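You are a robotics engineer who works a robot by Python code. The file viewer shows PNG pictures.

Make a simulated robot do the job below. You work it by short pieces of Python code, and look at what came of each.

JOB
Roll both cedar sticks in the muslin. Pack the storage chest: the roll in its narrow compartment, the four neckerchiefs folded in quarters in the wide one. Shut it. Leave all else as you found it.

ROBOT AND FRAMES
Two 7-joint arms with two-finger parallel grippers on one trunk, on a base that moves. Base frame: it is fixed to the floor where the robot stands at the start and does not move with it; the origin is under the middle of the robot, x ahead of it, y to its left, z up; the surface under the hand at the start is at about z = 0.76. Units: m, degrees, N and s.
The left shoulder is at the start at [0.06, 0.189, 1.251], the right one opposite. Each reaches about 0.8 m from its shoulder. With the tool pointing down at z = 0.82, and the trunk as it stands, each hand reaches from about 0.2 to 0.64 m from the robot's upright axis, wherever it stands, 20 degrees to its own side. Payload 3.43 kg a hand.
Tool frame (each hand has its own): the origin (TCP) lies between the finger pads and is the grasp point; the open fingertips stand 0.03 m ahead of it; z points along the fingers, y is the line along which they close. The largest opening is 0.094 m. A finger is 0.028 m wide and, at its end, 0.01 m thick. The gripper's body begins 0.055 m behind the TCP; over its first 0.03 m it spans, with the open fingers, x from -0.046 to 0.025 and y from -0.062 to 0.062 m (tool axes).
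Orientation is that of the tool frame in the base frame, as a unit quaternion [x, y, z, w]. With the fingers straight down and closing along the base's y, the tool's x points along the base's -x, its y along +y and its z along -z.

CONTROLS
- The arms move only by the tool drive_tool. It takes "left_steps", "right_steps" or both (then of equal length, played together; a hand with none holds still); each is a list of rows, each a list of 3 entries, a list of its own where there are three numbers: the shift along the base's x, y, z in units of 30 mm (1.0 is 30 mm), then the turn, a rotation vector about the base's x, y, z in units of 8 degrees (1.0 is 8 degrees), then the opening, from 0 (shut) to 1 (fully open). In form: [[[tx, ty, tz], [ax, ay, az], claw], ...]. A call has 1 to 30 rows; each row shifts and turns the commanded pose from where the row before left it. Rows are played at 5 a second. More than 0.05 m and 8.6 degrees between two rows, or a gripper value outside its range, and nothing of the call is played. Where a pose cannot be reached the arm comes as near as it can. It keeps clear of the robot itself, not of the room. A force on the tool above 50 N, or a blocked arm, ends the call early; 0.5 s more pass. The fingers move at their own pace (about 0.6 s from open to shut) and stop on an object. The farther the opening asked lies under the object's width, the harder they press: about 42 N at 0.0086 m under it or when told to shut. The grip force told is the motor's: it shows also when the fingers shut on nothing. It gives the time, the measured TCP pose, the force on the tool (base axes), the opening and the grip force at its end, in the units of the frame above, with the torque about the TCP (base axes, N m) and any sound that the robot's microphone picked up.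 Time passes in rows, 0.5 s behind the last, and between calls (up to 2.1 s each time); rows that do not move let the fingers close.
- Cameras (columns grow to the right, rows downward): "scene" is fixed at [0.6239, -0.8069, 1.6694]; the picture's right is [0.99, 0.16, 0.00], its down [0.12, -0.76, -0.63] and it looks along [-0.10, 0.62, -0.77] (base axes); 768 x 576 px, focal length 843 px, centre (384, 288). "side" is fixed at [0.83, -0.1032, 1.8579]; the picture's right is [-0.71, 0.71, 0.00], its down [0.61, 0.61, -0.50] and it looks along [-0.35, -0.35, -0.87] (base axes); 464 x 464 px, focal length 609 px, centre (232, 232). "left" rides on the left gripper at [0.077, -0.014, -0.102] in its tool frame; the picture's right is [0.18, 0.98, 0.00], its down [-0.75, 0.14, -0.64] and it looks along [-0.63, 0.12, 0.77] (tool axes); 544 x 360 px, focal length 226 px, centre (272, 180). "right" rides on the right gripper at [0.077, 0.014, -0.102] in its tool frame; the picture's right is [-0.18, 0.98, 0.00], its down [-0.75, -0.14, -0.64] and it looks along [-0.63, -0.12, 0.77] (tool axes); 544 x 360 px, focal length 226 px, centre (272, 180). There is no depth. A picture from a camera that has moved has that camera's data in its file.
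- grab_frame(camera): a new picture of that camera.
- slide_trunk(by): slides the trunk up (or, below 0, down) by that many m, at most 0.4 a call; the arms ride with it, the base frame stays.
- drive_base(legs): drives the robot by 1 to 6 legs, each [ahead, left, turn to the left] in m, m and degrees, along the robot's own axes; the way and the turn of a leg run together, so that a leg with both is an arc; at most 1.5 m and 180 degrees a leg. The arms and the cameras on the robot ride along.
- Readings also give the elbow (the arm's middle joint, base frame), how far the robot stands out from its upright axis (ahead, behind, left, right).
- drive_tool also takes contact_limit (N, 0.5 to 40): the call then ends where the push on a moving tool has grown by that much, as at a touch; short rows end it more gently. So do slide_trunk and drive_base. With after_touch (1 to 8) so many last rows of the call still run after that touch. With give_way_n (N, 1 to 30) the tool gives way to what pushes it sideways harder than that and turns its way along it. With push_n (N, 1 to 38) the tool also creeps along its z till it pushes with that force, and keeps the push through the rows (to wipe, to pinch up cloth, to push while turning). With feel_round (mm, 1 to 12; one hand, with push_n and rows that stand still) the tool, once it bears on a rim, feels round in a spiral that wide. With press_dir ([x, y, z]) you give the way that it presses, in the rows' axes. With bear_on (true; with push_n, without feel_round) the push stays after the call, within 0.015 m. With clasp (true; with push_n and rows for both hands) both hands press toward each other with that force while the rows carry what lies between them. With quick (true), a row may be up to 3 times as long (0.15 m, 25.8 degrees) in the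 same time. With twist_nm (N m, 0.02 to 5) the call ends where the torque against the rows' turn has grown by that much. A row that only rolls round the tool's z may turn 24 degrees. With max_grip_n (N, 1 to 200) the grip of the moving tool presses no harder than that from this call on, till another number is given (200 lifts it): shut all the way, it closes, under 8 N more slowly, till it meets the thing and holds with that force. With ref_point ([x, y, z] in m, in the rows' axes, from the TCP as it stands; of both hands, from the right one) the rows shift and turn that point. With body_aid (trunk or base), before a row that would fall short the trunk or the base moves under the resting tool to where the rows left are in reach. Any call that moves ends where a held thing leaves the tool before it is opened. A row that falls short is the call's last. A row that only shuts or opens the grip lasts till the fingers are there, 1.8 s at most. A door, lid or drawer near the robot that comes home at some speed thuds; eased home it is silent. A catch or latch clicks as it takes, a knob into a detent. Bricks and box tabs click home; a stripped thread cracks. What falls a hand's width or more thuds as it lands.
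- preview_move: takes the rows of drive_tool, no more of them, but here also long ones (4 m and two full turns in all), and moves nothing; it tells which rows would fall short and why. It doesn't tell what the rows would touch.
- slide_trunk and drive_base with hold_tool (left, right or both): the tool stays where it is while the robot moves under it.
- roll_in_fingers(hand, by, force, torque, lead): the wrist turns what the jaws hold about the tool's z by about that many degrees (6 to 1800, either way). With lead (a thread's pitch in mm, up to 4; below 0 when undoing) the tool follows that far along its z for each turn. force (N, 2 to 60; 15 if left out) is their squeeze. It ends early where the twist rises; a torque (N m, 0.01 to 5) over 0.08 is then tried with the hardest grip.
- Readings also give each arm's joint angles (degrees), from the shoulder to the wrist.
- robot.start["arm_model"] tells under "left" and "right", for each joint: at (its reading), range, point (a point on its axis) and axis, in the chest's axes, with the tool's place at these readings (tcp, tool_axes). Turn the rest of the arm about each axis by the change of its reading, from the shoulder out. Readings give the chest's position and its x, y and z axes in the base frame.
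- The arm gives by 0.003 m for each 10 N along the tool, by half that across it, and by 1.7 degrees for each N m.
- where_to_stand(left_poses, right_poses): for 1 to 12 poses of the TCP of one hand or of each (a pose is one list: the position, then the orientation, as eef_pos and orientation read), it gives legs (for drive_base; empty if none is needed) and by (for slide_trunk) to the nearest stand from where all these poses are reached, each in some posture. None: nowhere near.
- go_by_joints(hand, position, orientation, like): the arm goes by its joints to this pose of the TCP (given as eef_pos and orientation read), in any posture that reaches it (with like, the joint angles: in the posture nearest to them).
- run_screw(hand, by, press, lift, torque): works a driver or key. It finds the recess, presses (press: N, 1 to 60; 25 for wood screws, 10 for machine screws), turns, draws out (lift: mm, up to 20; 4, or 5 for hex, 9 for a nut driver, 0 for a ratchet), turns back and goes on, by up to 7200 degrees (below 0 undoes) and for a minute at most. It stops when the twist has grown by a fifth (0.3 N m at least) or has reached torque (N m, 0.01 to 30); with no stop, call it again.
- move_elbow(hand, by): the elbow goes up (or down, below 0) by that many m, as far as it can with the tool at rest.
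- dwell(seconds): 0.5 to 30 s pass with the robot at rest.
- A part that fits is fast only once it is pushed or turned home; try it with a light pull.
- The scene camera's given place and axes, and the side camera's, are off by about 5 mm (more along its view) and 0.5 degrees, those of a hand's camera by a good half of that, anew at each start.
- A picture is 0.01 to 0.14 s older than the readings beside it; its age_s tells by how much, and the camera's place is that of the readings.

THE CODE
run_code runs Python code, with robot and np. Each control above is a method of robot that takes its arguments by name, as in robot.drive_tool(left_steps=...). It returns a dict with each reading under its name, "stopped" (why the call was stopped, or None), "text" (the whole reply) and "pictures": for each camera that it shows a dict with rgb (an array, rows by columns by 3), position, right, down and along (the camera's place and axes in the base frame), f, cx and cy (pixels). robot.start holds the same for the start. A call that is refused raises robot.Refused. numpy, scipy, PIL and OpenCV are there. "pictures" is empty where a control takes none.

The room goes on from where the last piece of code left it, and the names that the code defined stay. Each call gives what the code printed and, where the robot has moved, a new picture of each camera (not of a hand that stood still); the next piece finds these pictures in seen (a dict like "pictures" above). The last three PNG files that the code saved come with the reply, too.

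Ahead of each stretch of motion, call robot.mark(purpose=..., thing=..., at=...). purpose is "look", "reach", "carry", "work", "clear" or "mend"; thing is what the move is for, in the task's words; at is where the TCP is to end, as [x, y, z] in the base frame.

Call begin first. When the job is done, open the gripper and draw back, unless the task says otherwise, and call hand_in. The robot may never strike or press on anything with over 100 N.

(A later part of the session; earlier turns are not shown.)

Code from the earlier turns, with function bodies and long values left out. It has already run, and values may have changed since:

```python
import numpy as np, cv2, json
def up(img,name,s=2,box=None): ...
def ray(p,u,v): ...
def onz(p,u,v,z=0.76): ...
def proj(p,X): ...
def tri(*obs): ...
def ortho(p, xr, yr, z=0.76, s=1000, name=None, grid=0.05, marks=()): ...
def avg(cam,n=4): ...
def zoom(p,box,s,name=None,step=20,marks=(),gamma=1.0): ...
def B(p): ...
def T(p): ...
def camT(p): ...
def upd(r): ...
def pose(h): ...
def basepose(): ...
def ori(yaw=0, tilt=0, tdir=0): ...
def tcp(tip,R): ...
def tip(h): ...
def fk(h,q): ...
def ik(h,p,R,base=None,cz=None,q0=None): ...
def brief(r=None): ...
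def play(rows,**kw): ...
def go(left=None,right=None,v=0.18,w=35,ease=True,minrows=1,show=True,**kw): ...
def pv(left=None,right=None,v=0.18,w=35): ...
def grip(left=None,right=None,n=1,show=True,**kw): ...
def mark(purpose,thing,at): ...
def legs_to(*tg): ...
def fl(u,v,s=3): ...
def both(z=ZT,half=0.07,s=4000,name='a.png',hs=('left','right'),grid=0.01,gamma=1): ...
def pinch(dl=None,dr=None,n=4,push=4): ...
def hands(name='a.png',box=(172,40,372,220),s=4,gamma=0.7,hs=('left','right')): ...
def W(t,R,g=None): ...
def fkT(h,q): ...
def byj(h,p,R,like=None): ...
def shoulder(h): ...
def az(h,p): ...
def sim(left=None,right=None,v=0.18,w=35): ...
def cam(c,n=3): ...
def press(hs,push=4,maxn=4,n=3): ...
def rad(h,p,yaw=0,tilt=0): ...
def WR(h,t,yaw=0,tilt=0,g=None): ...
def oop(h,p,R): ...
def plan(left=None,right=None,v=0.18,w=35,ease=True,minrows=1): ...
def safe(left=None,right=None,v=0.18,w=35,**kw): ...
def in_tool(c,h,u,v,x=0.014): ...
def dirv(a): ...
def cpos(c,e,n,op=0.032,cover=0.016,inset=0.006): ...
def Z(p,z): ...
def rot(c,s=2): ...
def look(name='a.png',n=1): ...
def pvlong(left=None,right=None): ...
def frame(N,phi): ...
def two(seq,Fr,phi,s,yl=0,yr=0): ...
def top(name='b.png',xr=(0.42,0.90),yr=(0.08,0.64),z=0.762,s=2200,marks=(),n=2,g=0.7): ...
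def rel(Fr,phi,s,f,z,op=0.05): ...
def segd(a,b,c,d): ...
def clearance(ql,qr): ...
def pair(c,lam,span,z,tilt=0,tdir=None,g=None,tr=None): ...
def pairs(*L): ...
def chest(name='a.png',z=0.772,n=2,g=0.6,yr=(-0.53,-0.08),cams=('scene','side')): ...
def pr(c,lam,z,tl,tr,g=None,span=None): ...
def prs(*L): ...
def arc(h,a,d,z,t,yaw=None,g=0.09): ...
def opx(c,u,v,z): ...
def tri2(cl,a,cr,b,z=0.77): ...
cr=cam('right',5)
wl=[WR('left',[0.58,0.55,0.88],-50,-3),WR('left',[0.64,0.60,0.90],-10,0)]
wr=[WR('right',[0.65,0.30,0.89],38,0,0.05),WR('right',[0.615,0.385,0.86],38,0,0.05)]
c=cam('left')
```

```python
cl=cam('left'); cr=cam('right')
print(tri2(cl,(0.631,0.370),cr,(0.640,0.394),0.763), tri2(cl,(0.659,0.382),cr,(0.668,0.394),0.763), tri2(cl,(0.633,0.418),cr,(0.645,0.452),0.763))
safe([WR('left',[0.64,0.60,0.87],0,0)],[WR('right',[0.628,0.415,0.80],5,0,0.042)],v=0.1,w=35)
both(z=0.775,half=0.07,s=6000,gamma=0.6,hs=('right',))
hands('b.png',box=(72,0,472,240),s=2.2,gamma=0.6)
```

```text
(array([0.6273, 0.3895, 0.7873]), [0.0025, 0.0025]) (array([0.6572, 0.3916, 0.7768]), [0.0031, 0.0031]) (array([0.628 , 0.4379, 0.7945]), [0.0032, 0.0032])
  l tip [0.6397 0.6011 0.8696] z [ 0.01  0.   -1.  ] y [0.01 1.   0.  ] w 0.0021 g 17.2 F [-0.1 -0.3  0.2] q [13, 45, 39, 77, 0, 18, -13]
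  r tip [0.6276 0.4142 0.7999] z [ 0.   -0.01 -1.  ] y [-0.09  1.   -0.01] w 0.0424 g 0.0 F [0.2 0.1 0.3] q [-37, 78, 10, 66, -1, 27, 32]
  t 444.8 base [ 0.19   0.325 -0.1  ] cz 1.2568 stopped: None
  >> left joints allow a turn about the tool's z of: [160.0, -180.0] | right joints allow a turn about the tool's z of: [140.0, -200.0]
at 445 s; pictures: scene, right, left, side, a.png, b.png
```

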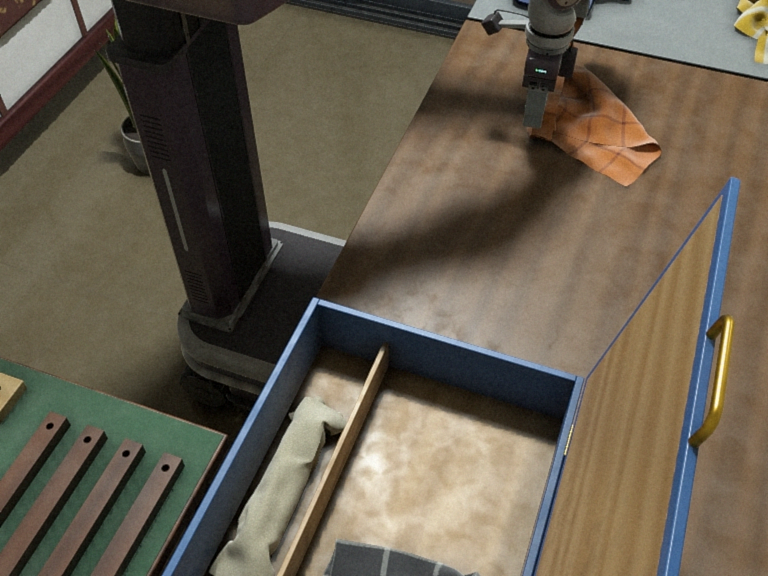

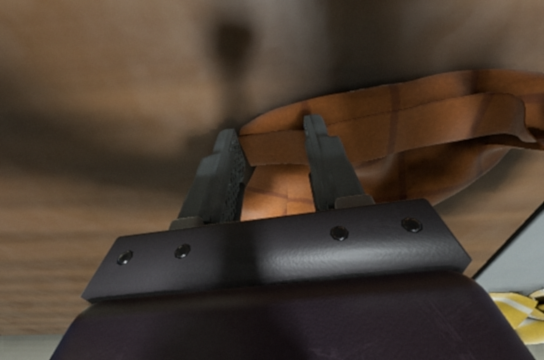

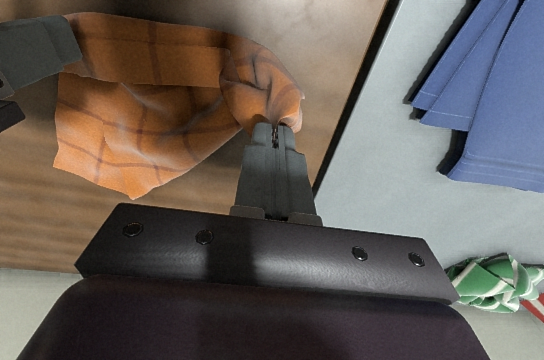

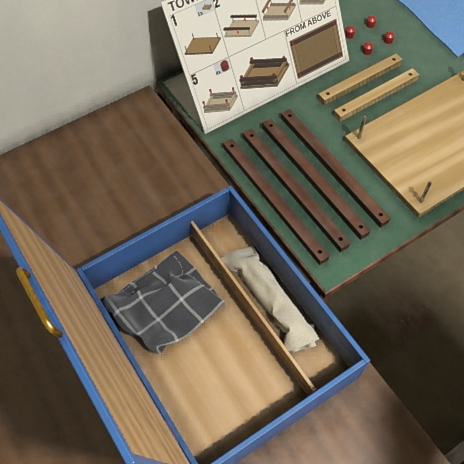

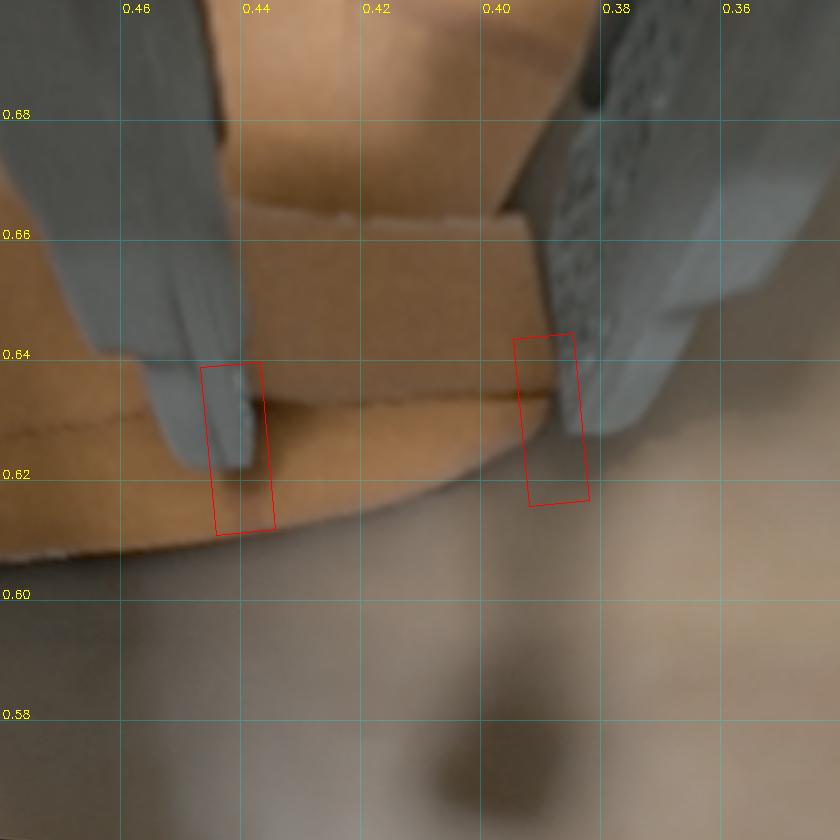

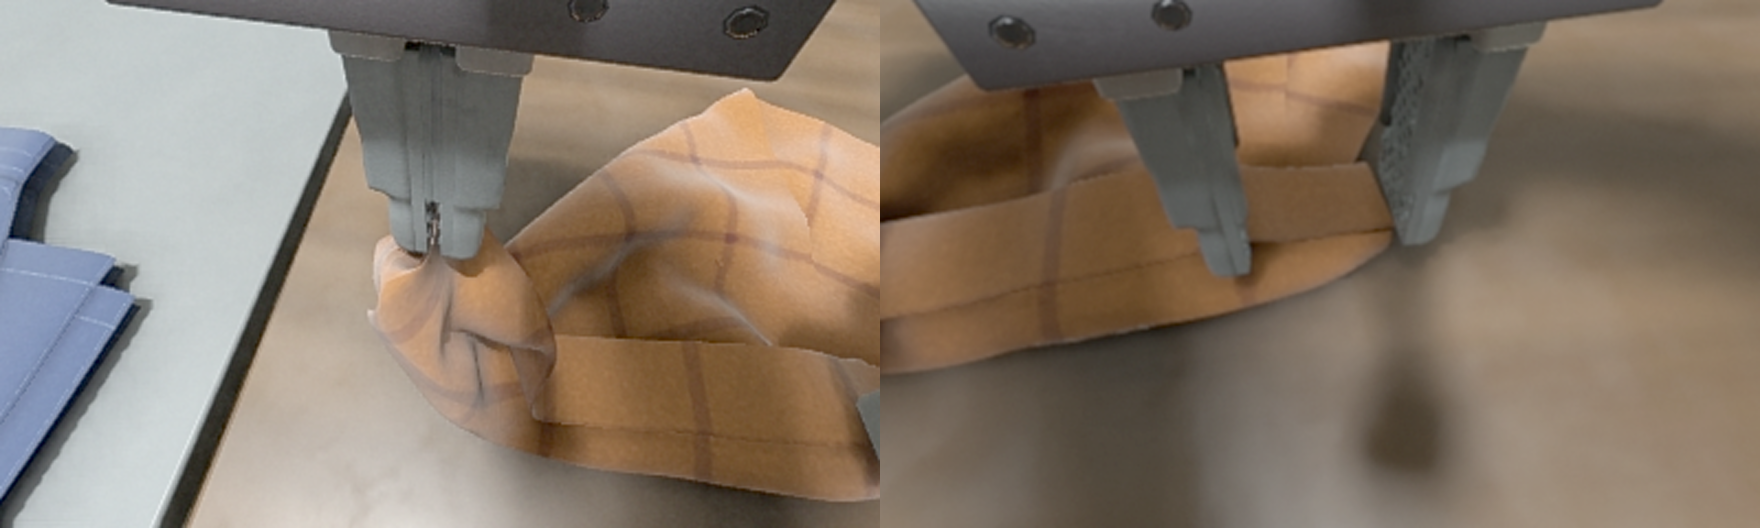

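```python
safe(None,[WR('right',[0.627,0.421,0.772],2,0,0.042)],v=0.05,w=35,show=False)
both(z=0.765,half=0.06,s=6000,gamma=0.6,hs=('right',))
hands('b.png',box=(72,0,472,240),s=2.2,gamma=0.6); brief()
```

```text
l tip [0.6398 0.601  0.8697] z [ 0.01  0.   -1.  ] y [0.01 1.   0.  ] w 0.0021 g 16.7 F [-0.  -0.4  0.1] q [13, 45, 39, 77, 0, 18, -13]
  r tip [0.6271 0.4204 0.7725] z [-0.01 -0.   -1.  ] y [-0.04  1.   -0.  ] w 0.0424 g 0.1 F [0.2 0.  0.5] q [-37, 84, 9, 60, 0, 28, 35]
  t 445.8 base [ 0.19   0.325 -0.1  ] cz 1.2568 stopped: None
  >> right joints allow a turn about the tool's z of: [130.0, -200.0]
at 446 s; pictures: scene, right, side, a.png, b.png
```

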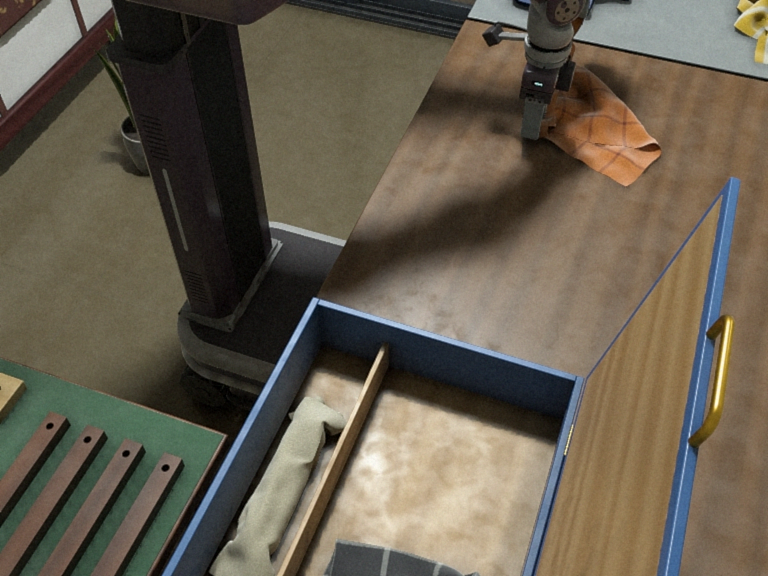

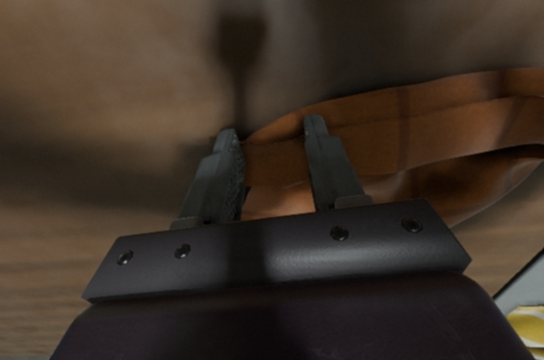

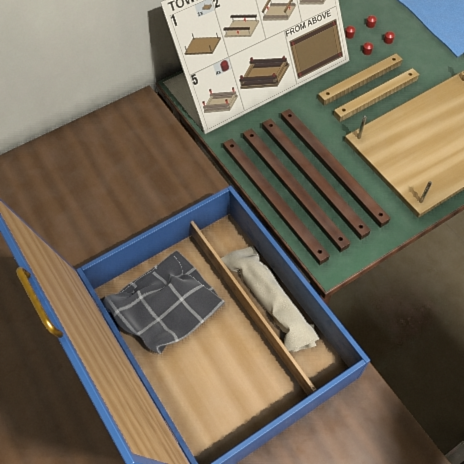

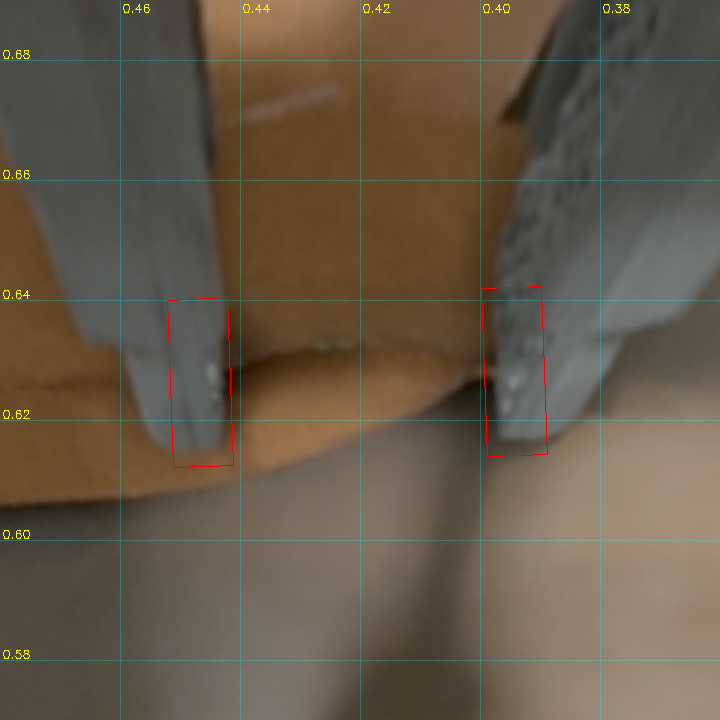

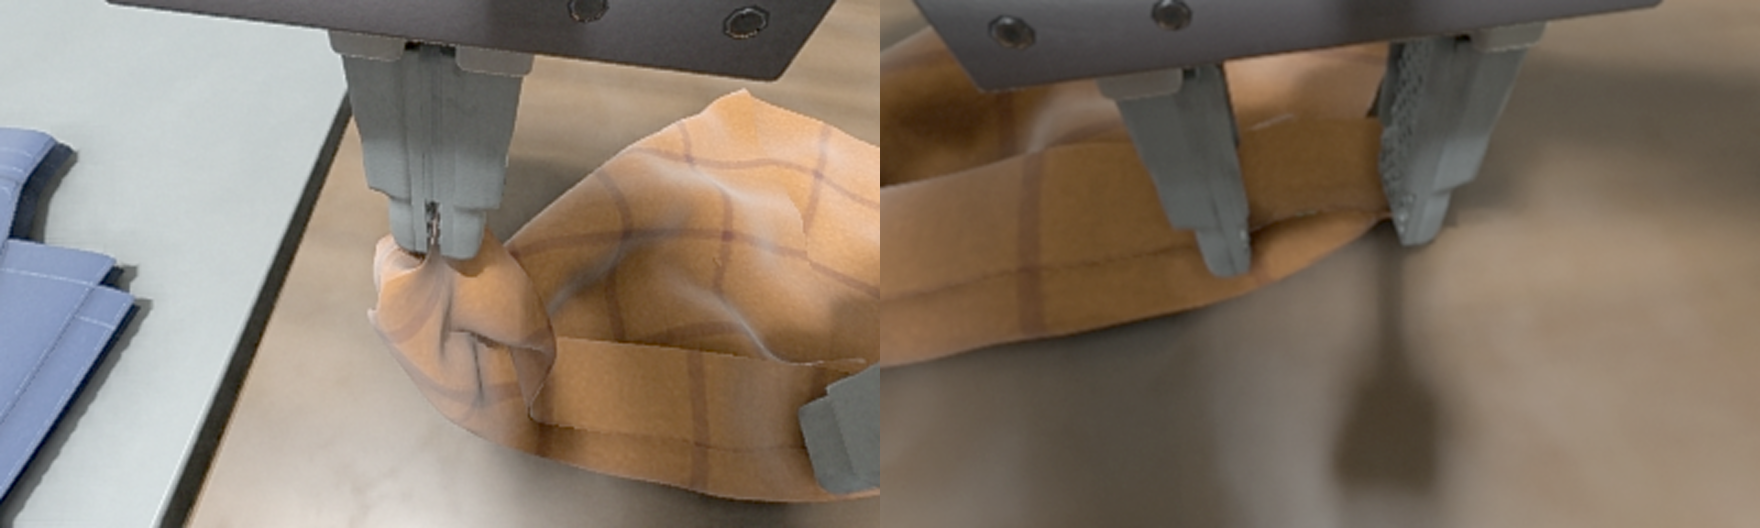

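```python
press(['right'],push=7)
r=pinch(None,np.zeros(3),push=7)
if r['right_width']>0.001:
    mark('work','orange neckerchief',[0.65,0.39,0.95])
    safe([WR('left',[0.635,0.605,0.89],5,0),WR('left',[0.61,0.59,0.95],15,0)],[WR('right',[0.63,0.41,0.83],5,0),WR('right',[0.665,0.385,0.95],15,0)],v=0.14)
hands('b.png',box=(72,0,472,240),s=2.2,gamma=0.6)
```

```text
press [np.float64(2.9)] [np.float64(0.7684)]
  press [np.float64(5.0)] [np.float64(0.7672)]
  l tip [0.64   0.6007 0.87  ] z [ 0.01  0.   -1.  ] y [0.01 1.   0.  ] w 0.0021 g 17.3 F [-0.  -0.5  0.2] q [13, 45, 39, 77, 0, 19, -13]
  r tip [0.6269 0.4204 0.7696] z [ 0. -0. -1.] y [-0.03  1.   -0.  ] w 0.0063 g 24.3 F [-1.7 -0.6  9.3] q [-37, 84, 9, 59, 0, 28, 36]
  t 449.9 base [ 0.19   0.325 -0.1  ] cz 1.2569 stopped: None
  >> right joints allow a turn about the tool's z of: [130.0, -200.0]
  l tip [0.6097 0.5903 0.9495] z [-0. -0. -1.] y [-0.26  0.96  0.  ] w 0.0021 g 17.2 F [ 0.1 -0.4  0.1] q [12, 28, 40, 91, 0, 22, 3]
  r tip [0.6652 0.3847 0.9471] z [-0.  0. -1.] y [-0.26  0.97  0.  ] w 0.0029 g 10.0 F [0.4 0.3 0. ] q [-31, 56, 9, 78, 0, 37, 16]
  t 451.9 base [ 0.19   0.325 -0.1  ] cz 1.2566 stopped: None
  >> left joints allow a turn about the tool's z of: [170.0, -160.0] | right joints allow a turn about the tool's z of: [150.0, -180.0]
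at 453 s; pictures: scene, right, left, side, b.png
```

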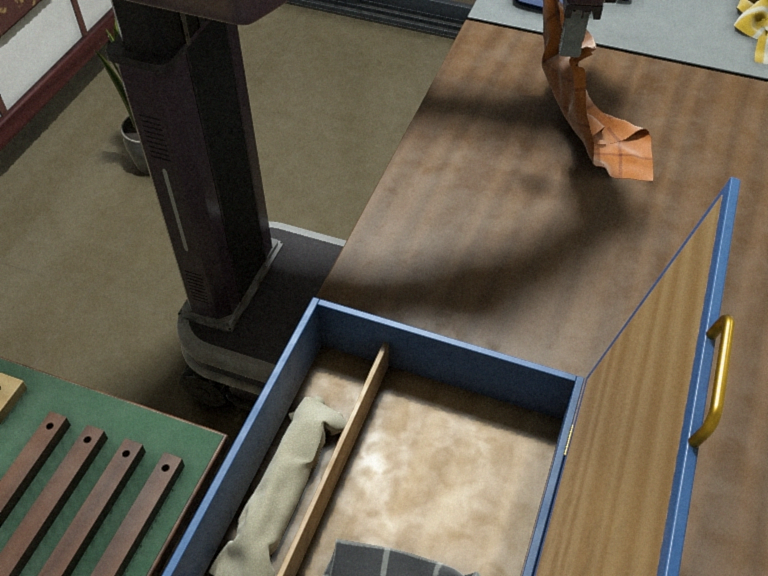

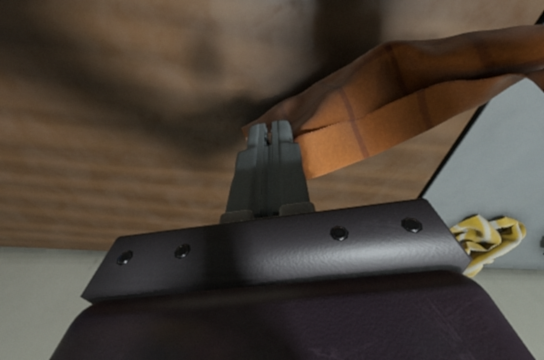

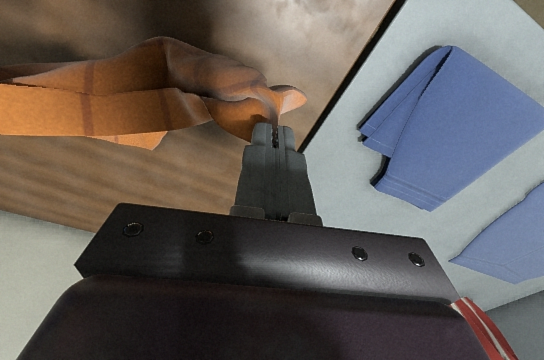

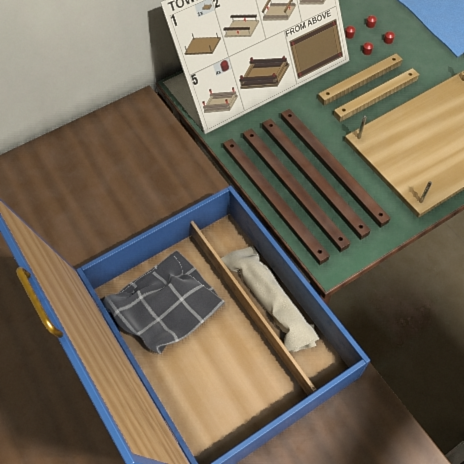

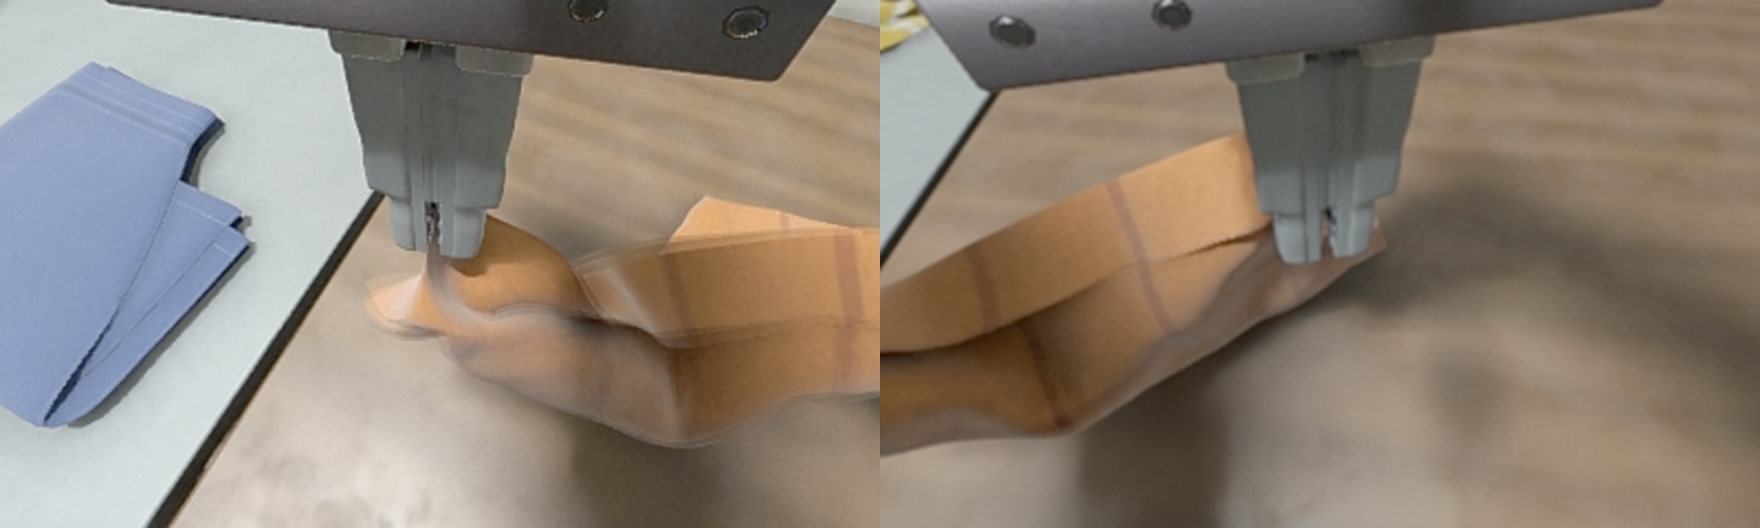

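```python
Fr=frame((0.60,0.27),40)
mark('work','orange neckerchief',Fr(-0.04,0,1.18))
F1=frame((0.61,0.38),28)
wl=[WR('left',F1(0,0.11,1.08),28,4),WR('left',Fr(-0.04,0.112,1.15),40,10)]
wr=[WR('right',F1(0,-0.11,1.08),28,4),WR('right',Fr(-0.04,-0.112,1.15),40,10)]
safe(wl,wr,v=0.2,show=False)
r=go([WR('left',Fr(-0.04,0.13,1.15),40,10)],[WR('right',Fr(-0.04,-0.13,1.15),40,10)],v=0.03,contact_limit=1.5)
print(np.linalg.norm(tip('left')-tip('right')))
hands('a.png',box=(0,0,544,240),s=1.6,gamma=0.6)
c2=cam('scene',1); zoom(c2,(340,0,640,260),3.5,gamma=0.6,name='b.png');
```

```text
l tip [0.486  0.3434 1.1506] z [ 0.14 -0.1  -0.98] y [-0.63  0.76 -0.17] w 0.0021 g 17.1 F [-0.  -0.4  0. ] q [-36, -8, 20, 127, 0, 30, 76]
  r tip [0.6521 0.1453 1.1503] z [ 0.17  0.01 -0.99] y [-0.63  0.77 -0.1 ] w 0.0027 g 10.0 F [0.  0.4 0.2] q [-2, 10, 20, 102, 0, 38, -39]
  t 457.1 base [ 0.19   0.325 -0.1  ] cz 1.2629 stopped: None
  >> left joints allow a turn about the tool's z of: [250.0, -90.0] | right joints allow a turn about the tool's z of: [210.0, -130.0]
0.25850183278876115
at 458 s; pictures: scene, right, left, side, a.png, b.png
```

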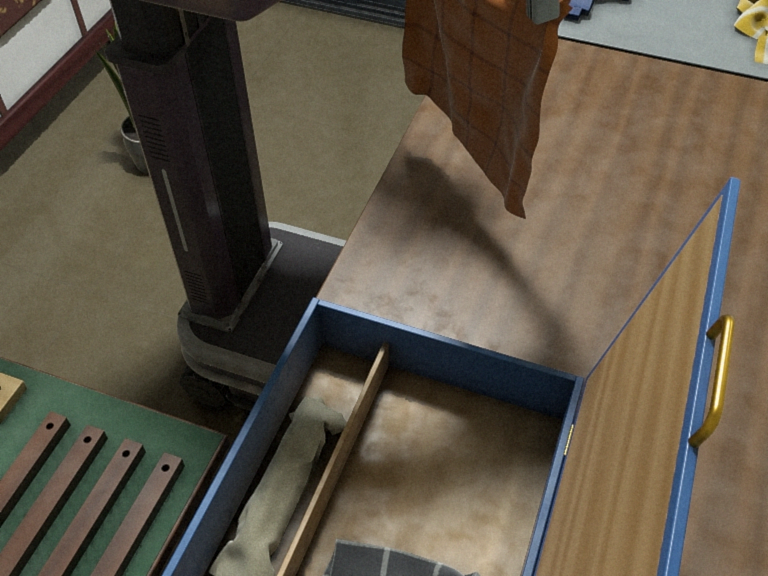

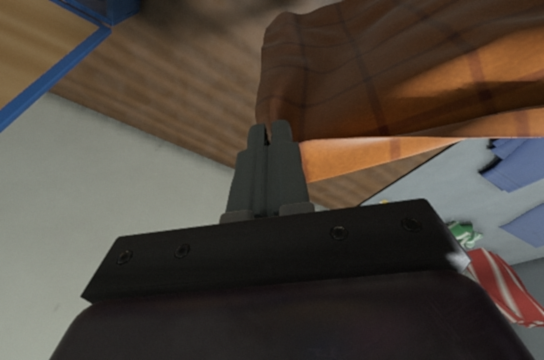

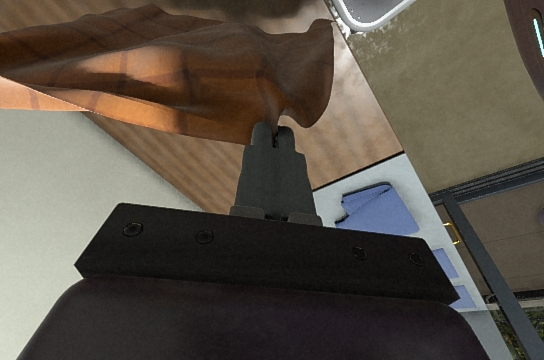

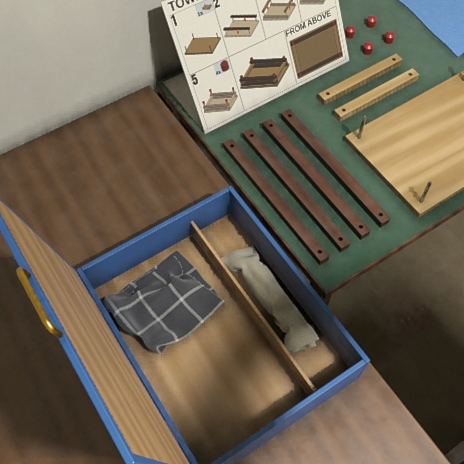

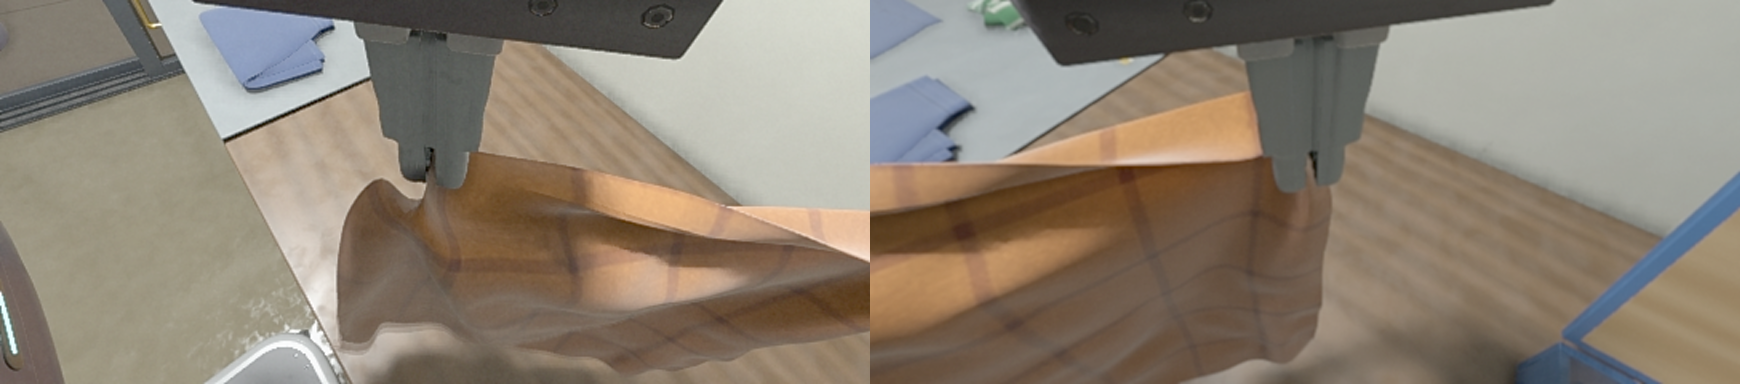

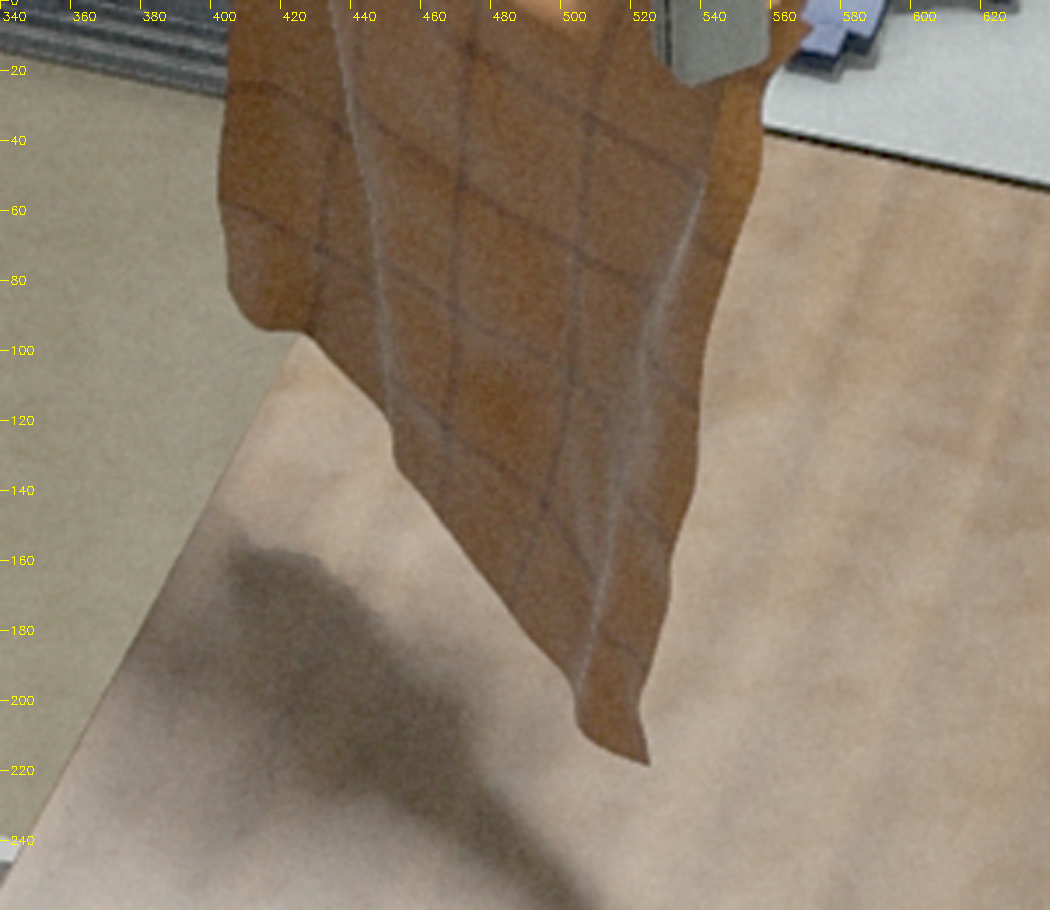

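```python
def onplane(c,u,v,p0,n):
    o,d=ray(c,u,v); return o+d*((np.array(p0)-o)@n)/(d@n)
c2=cam('scene',3); n=dirv(40); p0=(tip('left')+tip('right'))/2
def fl(p,Fr=Fr,phi=40):
    d=np.array(p)-Fr(0,0,0); return np.round([d@dirv(phi),d@dirv(phi+90),p[2]],3)
for px in [(525,218),(505,205),(484,170),(453,134),(425,96),(408,88),(496,144),(467,123),(504,72),(508,34),(472,53),(475,14)]:
    print(px,fl(onplane(c2,*px,p0-n*0.01,n)))
cr=cam('right',5); zoom(cr,(220,60,400,200),7,gamma=0.55,name='a.png')
cl=cam('left',5); zoom(cl,(200,0,380,160),6,gamma=0.55,name='b.png');
```

```text
(525, 218) [-0.05  -0.175  0.881]
(505, 205) [-0.05  -0.121  0.853]
(484, 170) [-0.05  -0.05   0.856]
(453, 134) [-0.05   0.059  0.834]
(425, 96) [-0.05   0.172  0.821]
(408, 88) [-0.05   0.247  0.783]
(496, 144) [-0.05  -0.074  0.923]
(467, 123) [-0.05   0.016  0.888]
(504, 72) [-0.05  -0.07   1.035]
(508, 34) [-0.05  -0.068  1.088]
(472, 53) [-0.05   0.021  1.002]
(475, 14) [-0.05   0.023  1.059]
at 458 s; pictures: a.png, b.png
```

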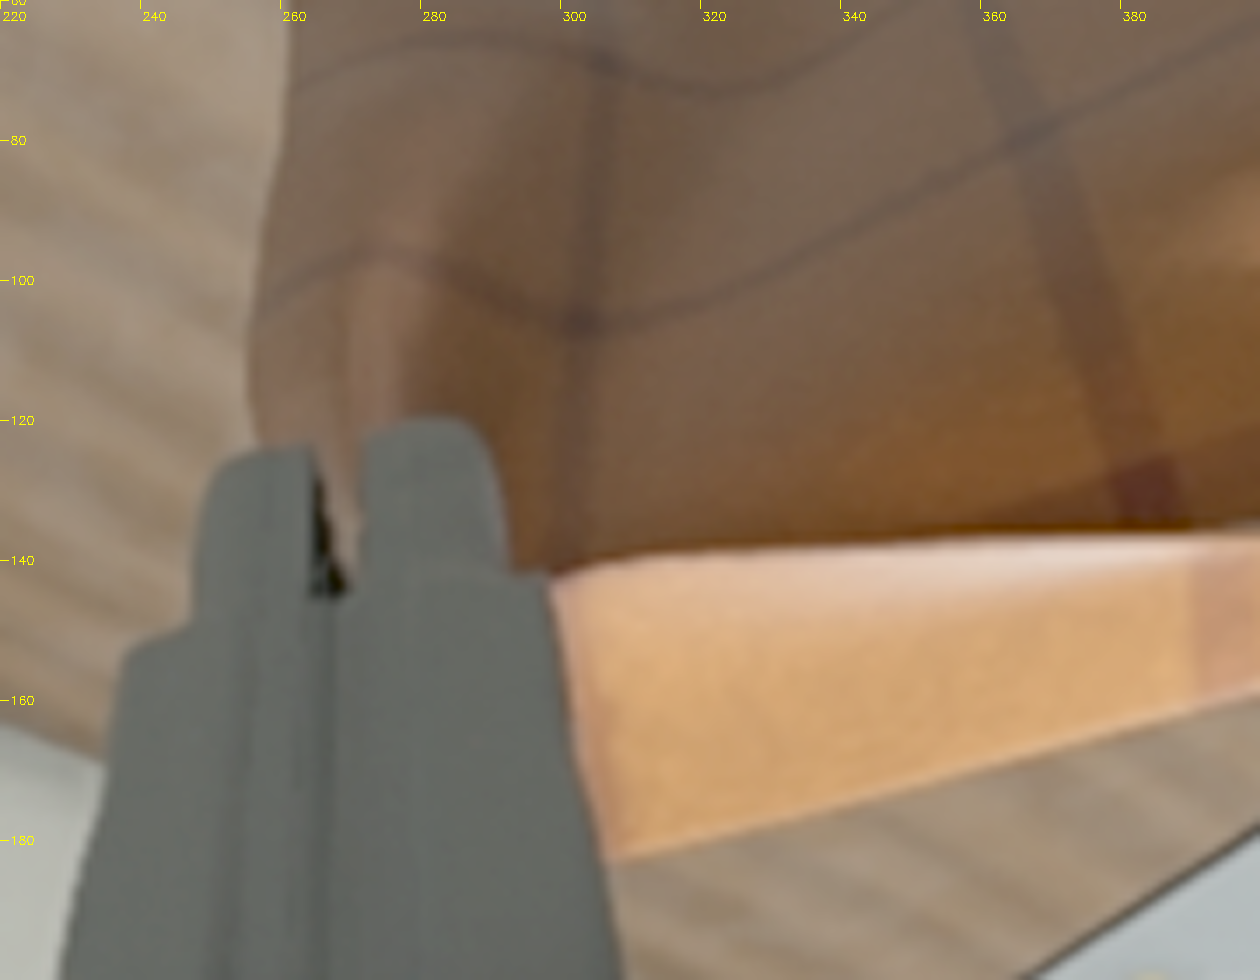

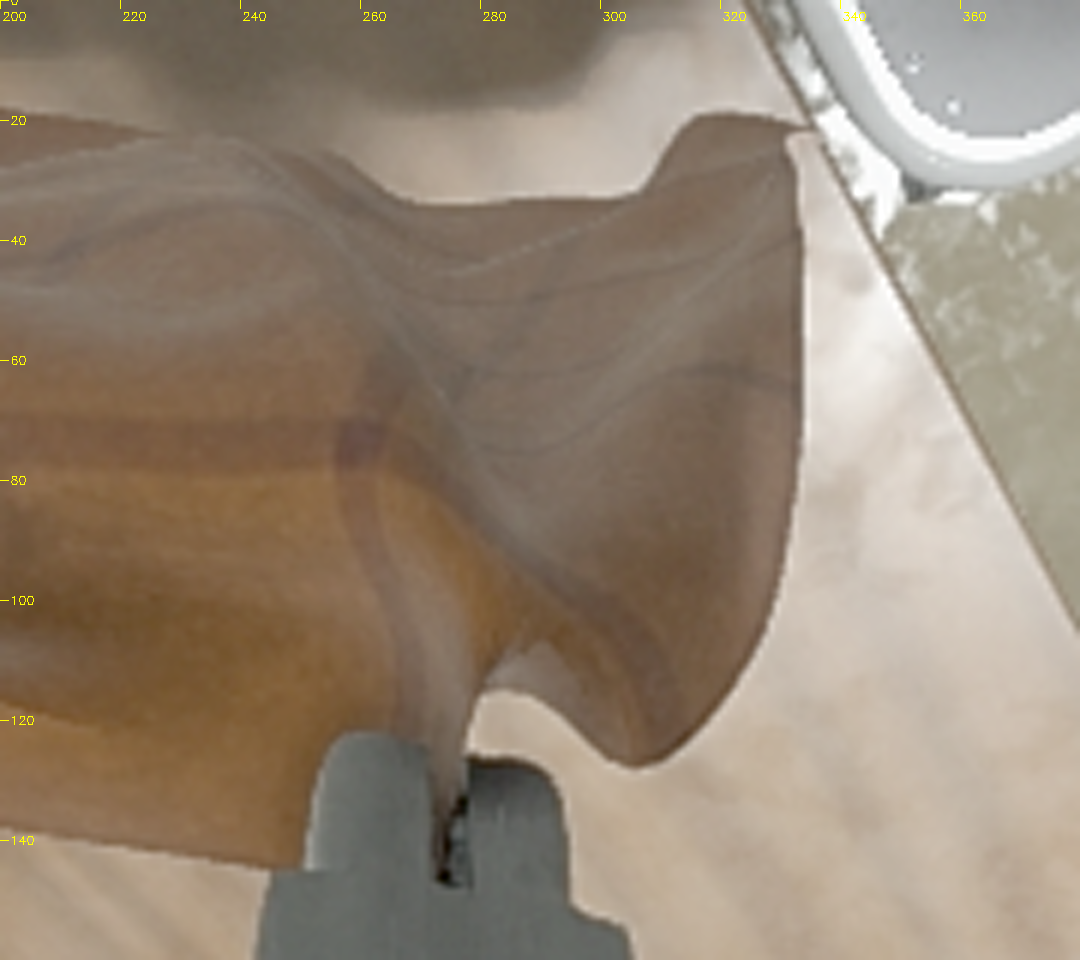

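```python
s=0.127
SL=[(-0.03,1.095,7),(-0.01,1.07,6),(0.04,1.02,4),(0.16,0.895,0),(0.21,0.82,0)]
SR=[(-0.03,1.05,7),(-0.01,1.025,6),(0.04,0.975,6),(0.15,0.86,12),(0.185,0.805,16)]
wl=[WR('left',Fr(f,s,z),40,t) for f,z,t in SL]; wr=[WR('right',Fr(f,-s,z),40,t) for f,z,t in SR]
mark('mend','orange neckerchief',Fr(0.2,0,0.84))
safe(wl,wr,v=0.14)
top(xr=(0.42,0.90),yr=(0.0,0.60),s=1700)
hands('a.png',box=(0,0,544,240),s=1.6,gamma=0.6)
```

```text
l tip [0.6797 0.5024 0.8196] z [ 0.01  0.   -1.  ] y [-0.64  0.77 -0.  ] w 0.0021 g 17.0 F [-0.2 -0.2  0.1] q [-1, 64, 22, 75, 0, 18, 42]
  r tip [0.8246 0.2918 0.8044] z [ 0.27  0.07 -0.96] y [-0.62  0.77 -0.12] w 0.0027 g 9.9 F [-0.1  0.1  0.3] q [-15, 90, 9, 36, 0, 29, -24]
  t 462.9 base [ 0.19   0.325 -0.1  ] cz 1.2552 stopped: None
  >> left joints allow a turn about the tool's z of: [210.0, -130.0] | right joints allow a turn about the tool's z of: [190.0, -150.0]
at 463 s; pictures: scene, right, left, side, b.png, a.png
```

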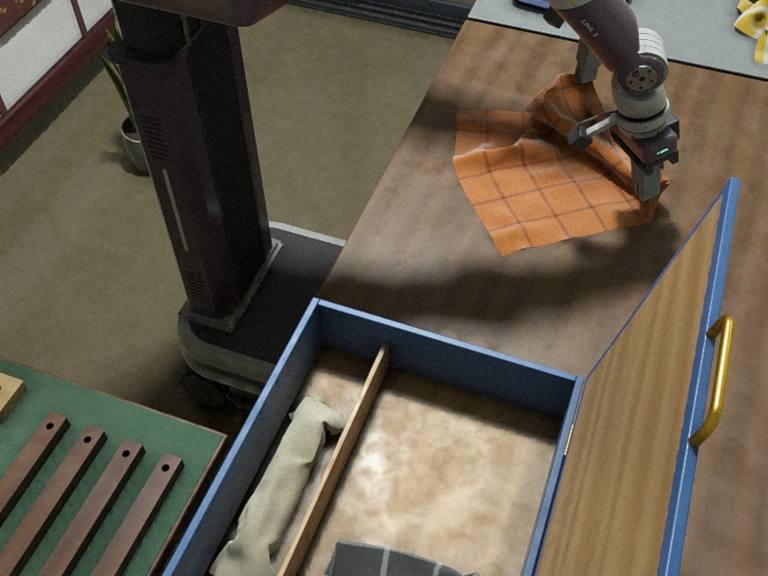

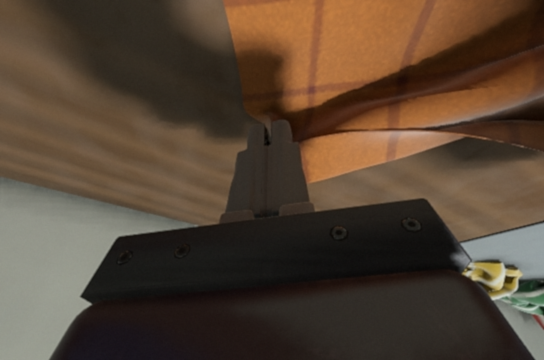

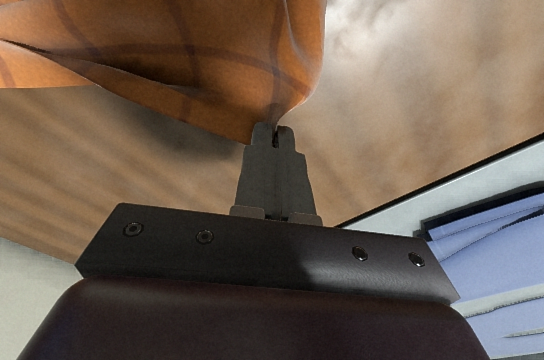

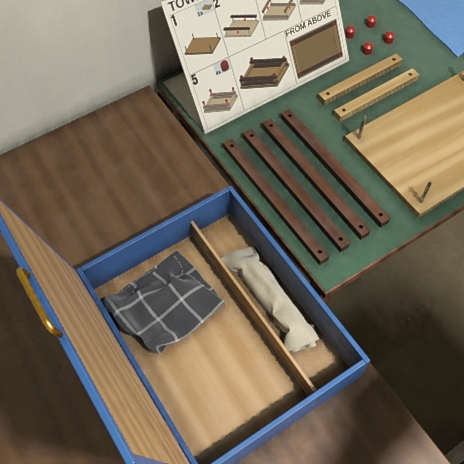

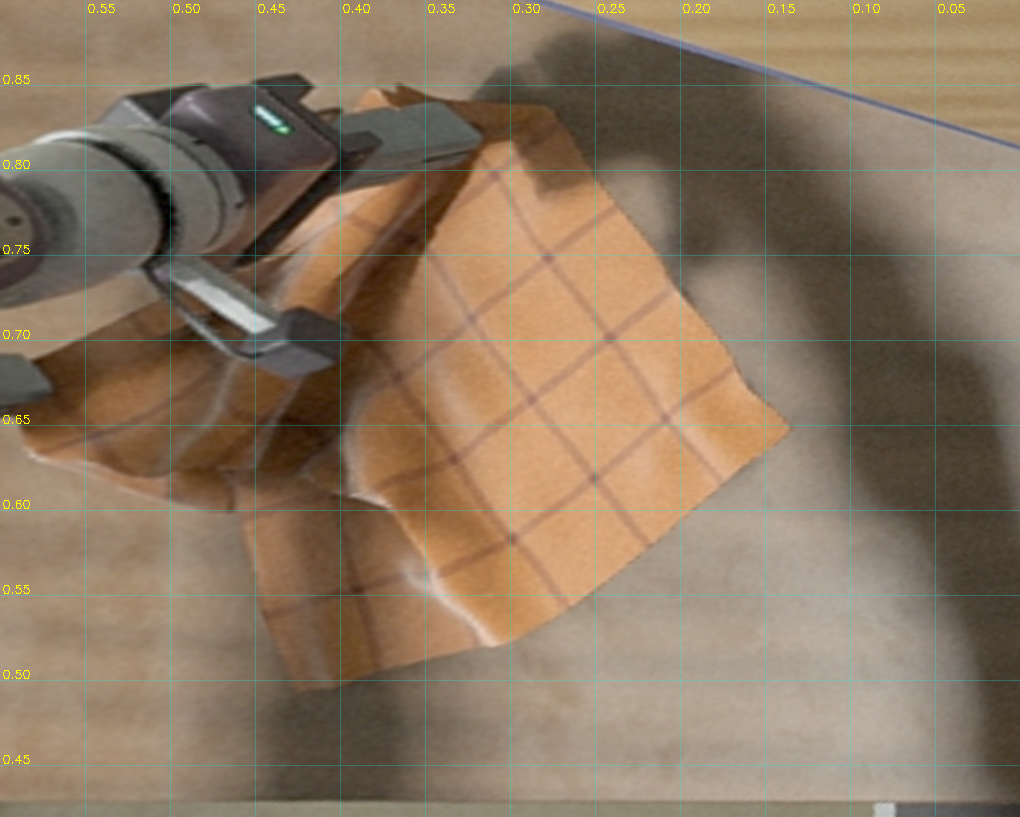

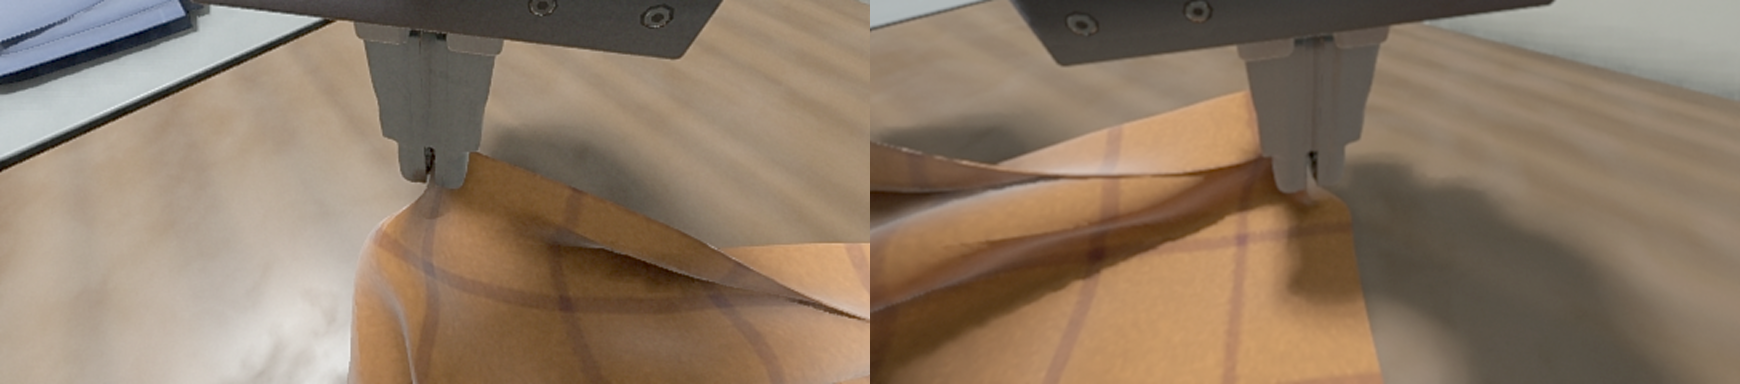

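```python
PL=cpos((0.494,0.426),-77,13,0.042,0.024,0.011); PR=cpos((0.650,0.134),129,39,0.042,0.024,0.011)
mark('reach','orange neckerchief',Z(PL,0.80))
wl=[WR('left',Fr(0.215,s+0.005,0.815),40,0,0.042),WR('left',Fr(0.19,s+0.01,0.88),38,0,0.042),WR('left',Z(PL+dirv(13)*0.02,0.86),15,-3,0.042),WR('left',Z(PL,0.785),13,-3,0.042)]
wr=[WR('right',Fr(0.19,-s-0.005,0.803),40,16,0.042),WR('right',Fr(0.165,-s-0.01,0.87),40,12,0.042),WR('right',Z(PR+dirv(39)*0.02,0.85),39,0,0.042),WR('right',Z(PR,0.79),39,0,0.042)]
safe(wl,wr,v=[0.015,0.15,0.22,0.15],w=40)
both(z=0.761,half=0.06,s=5500,gamma=0.6)
```

```text
l tip [0.5113 0.3976 0.7855] z [-0.05  0.02 -1.  ] y [-0.23  0.97  0.03] w 0.0422 g 0.1 F [-0.2 -0.4  0.1] q [-24, 57, 38, 91, 1, -3, 37]
  r tip [0.6373 0.1648 0.7902] z [ 0.  0. -1.] y [-0.63  0.78 -0.  ] w 0.0418 g 0.0 F [-0.   0.1  0.3] q [-4, 62, 33, 73, 0, 12, -35]
  t 467.2 base [ 0.19   0.325 -0.1  ] cz 1.255 stopped: None
  >> left joints allow a turn about the tool's z of: [360.0, -290.0] | right joints allow a turn about the tool's z of: [200.0, -130.0]
at 467 s; pictures: scene, right, left, side, a.png
```

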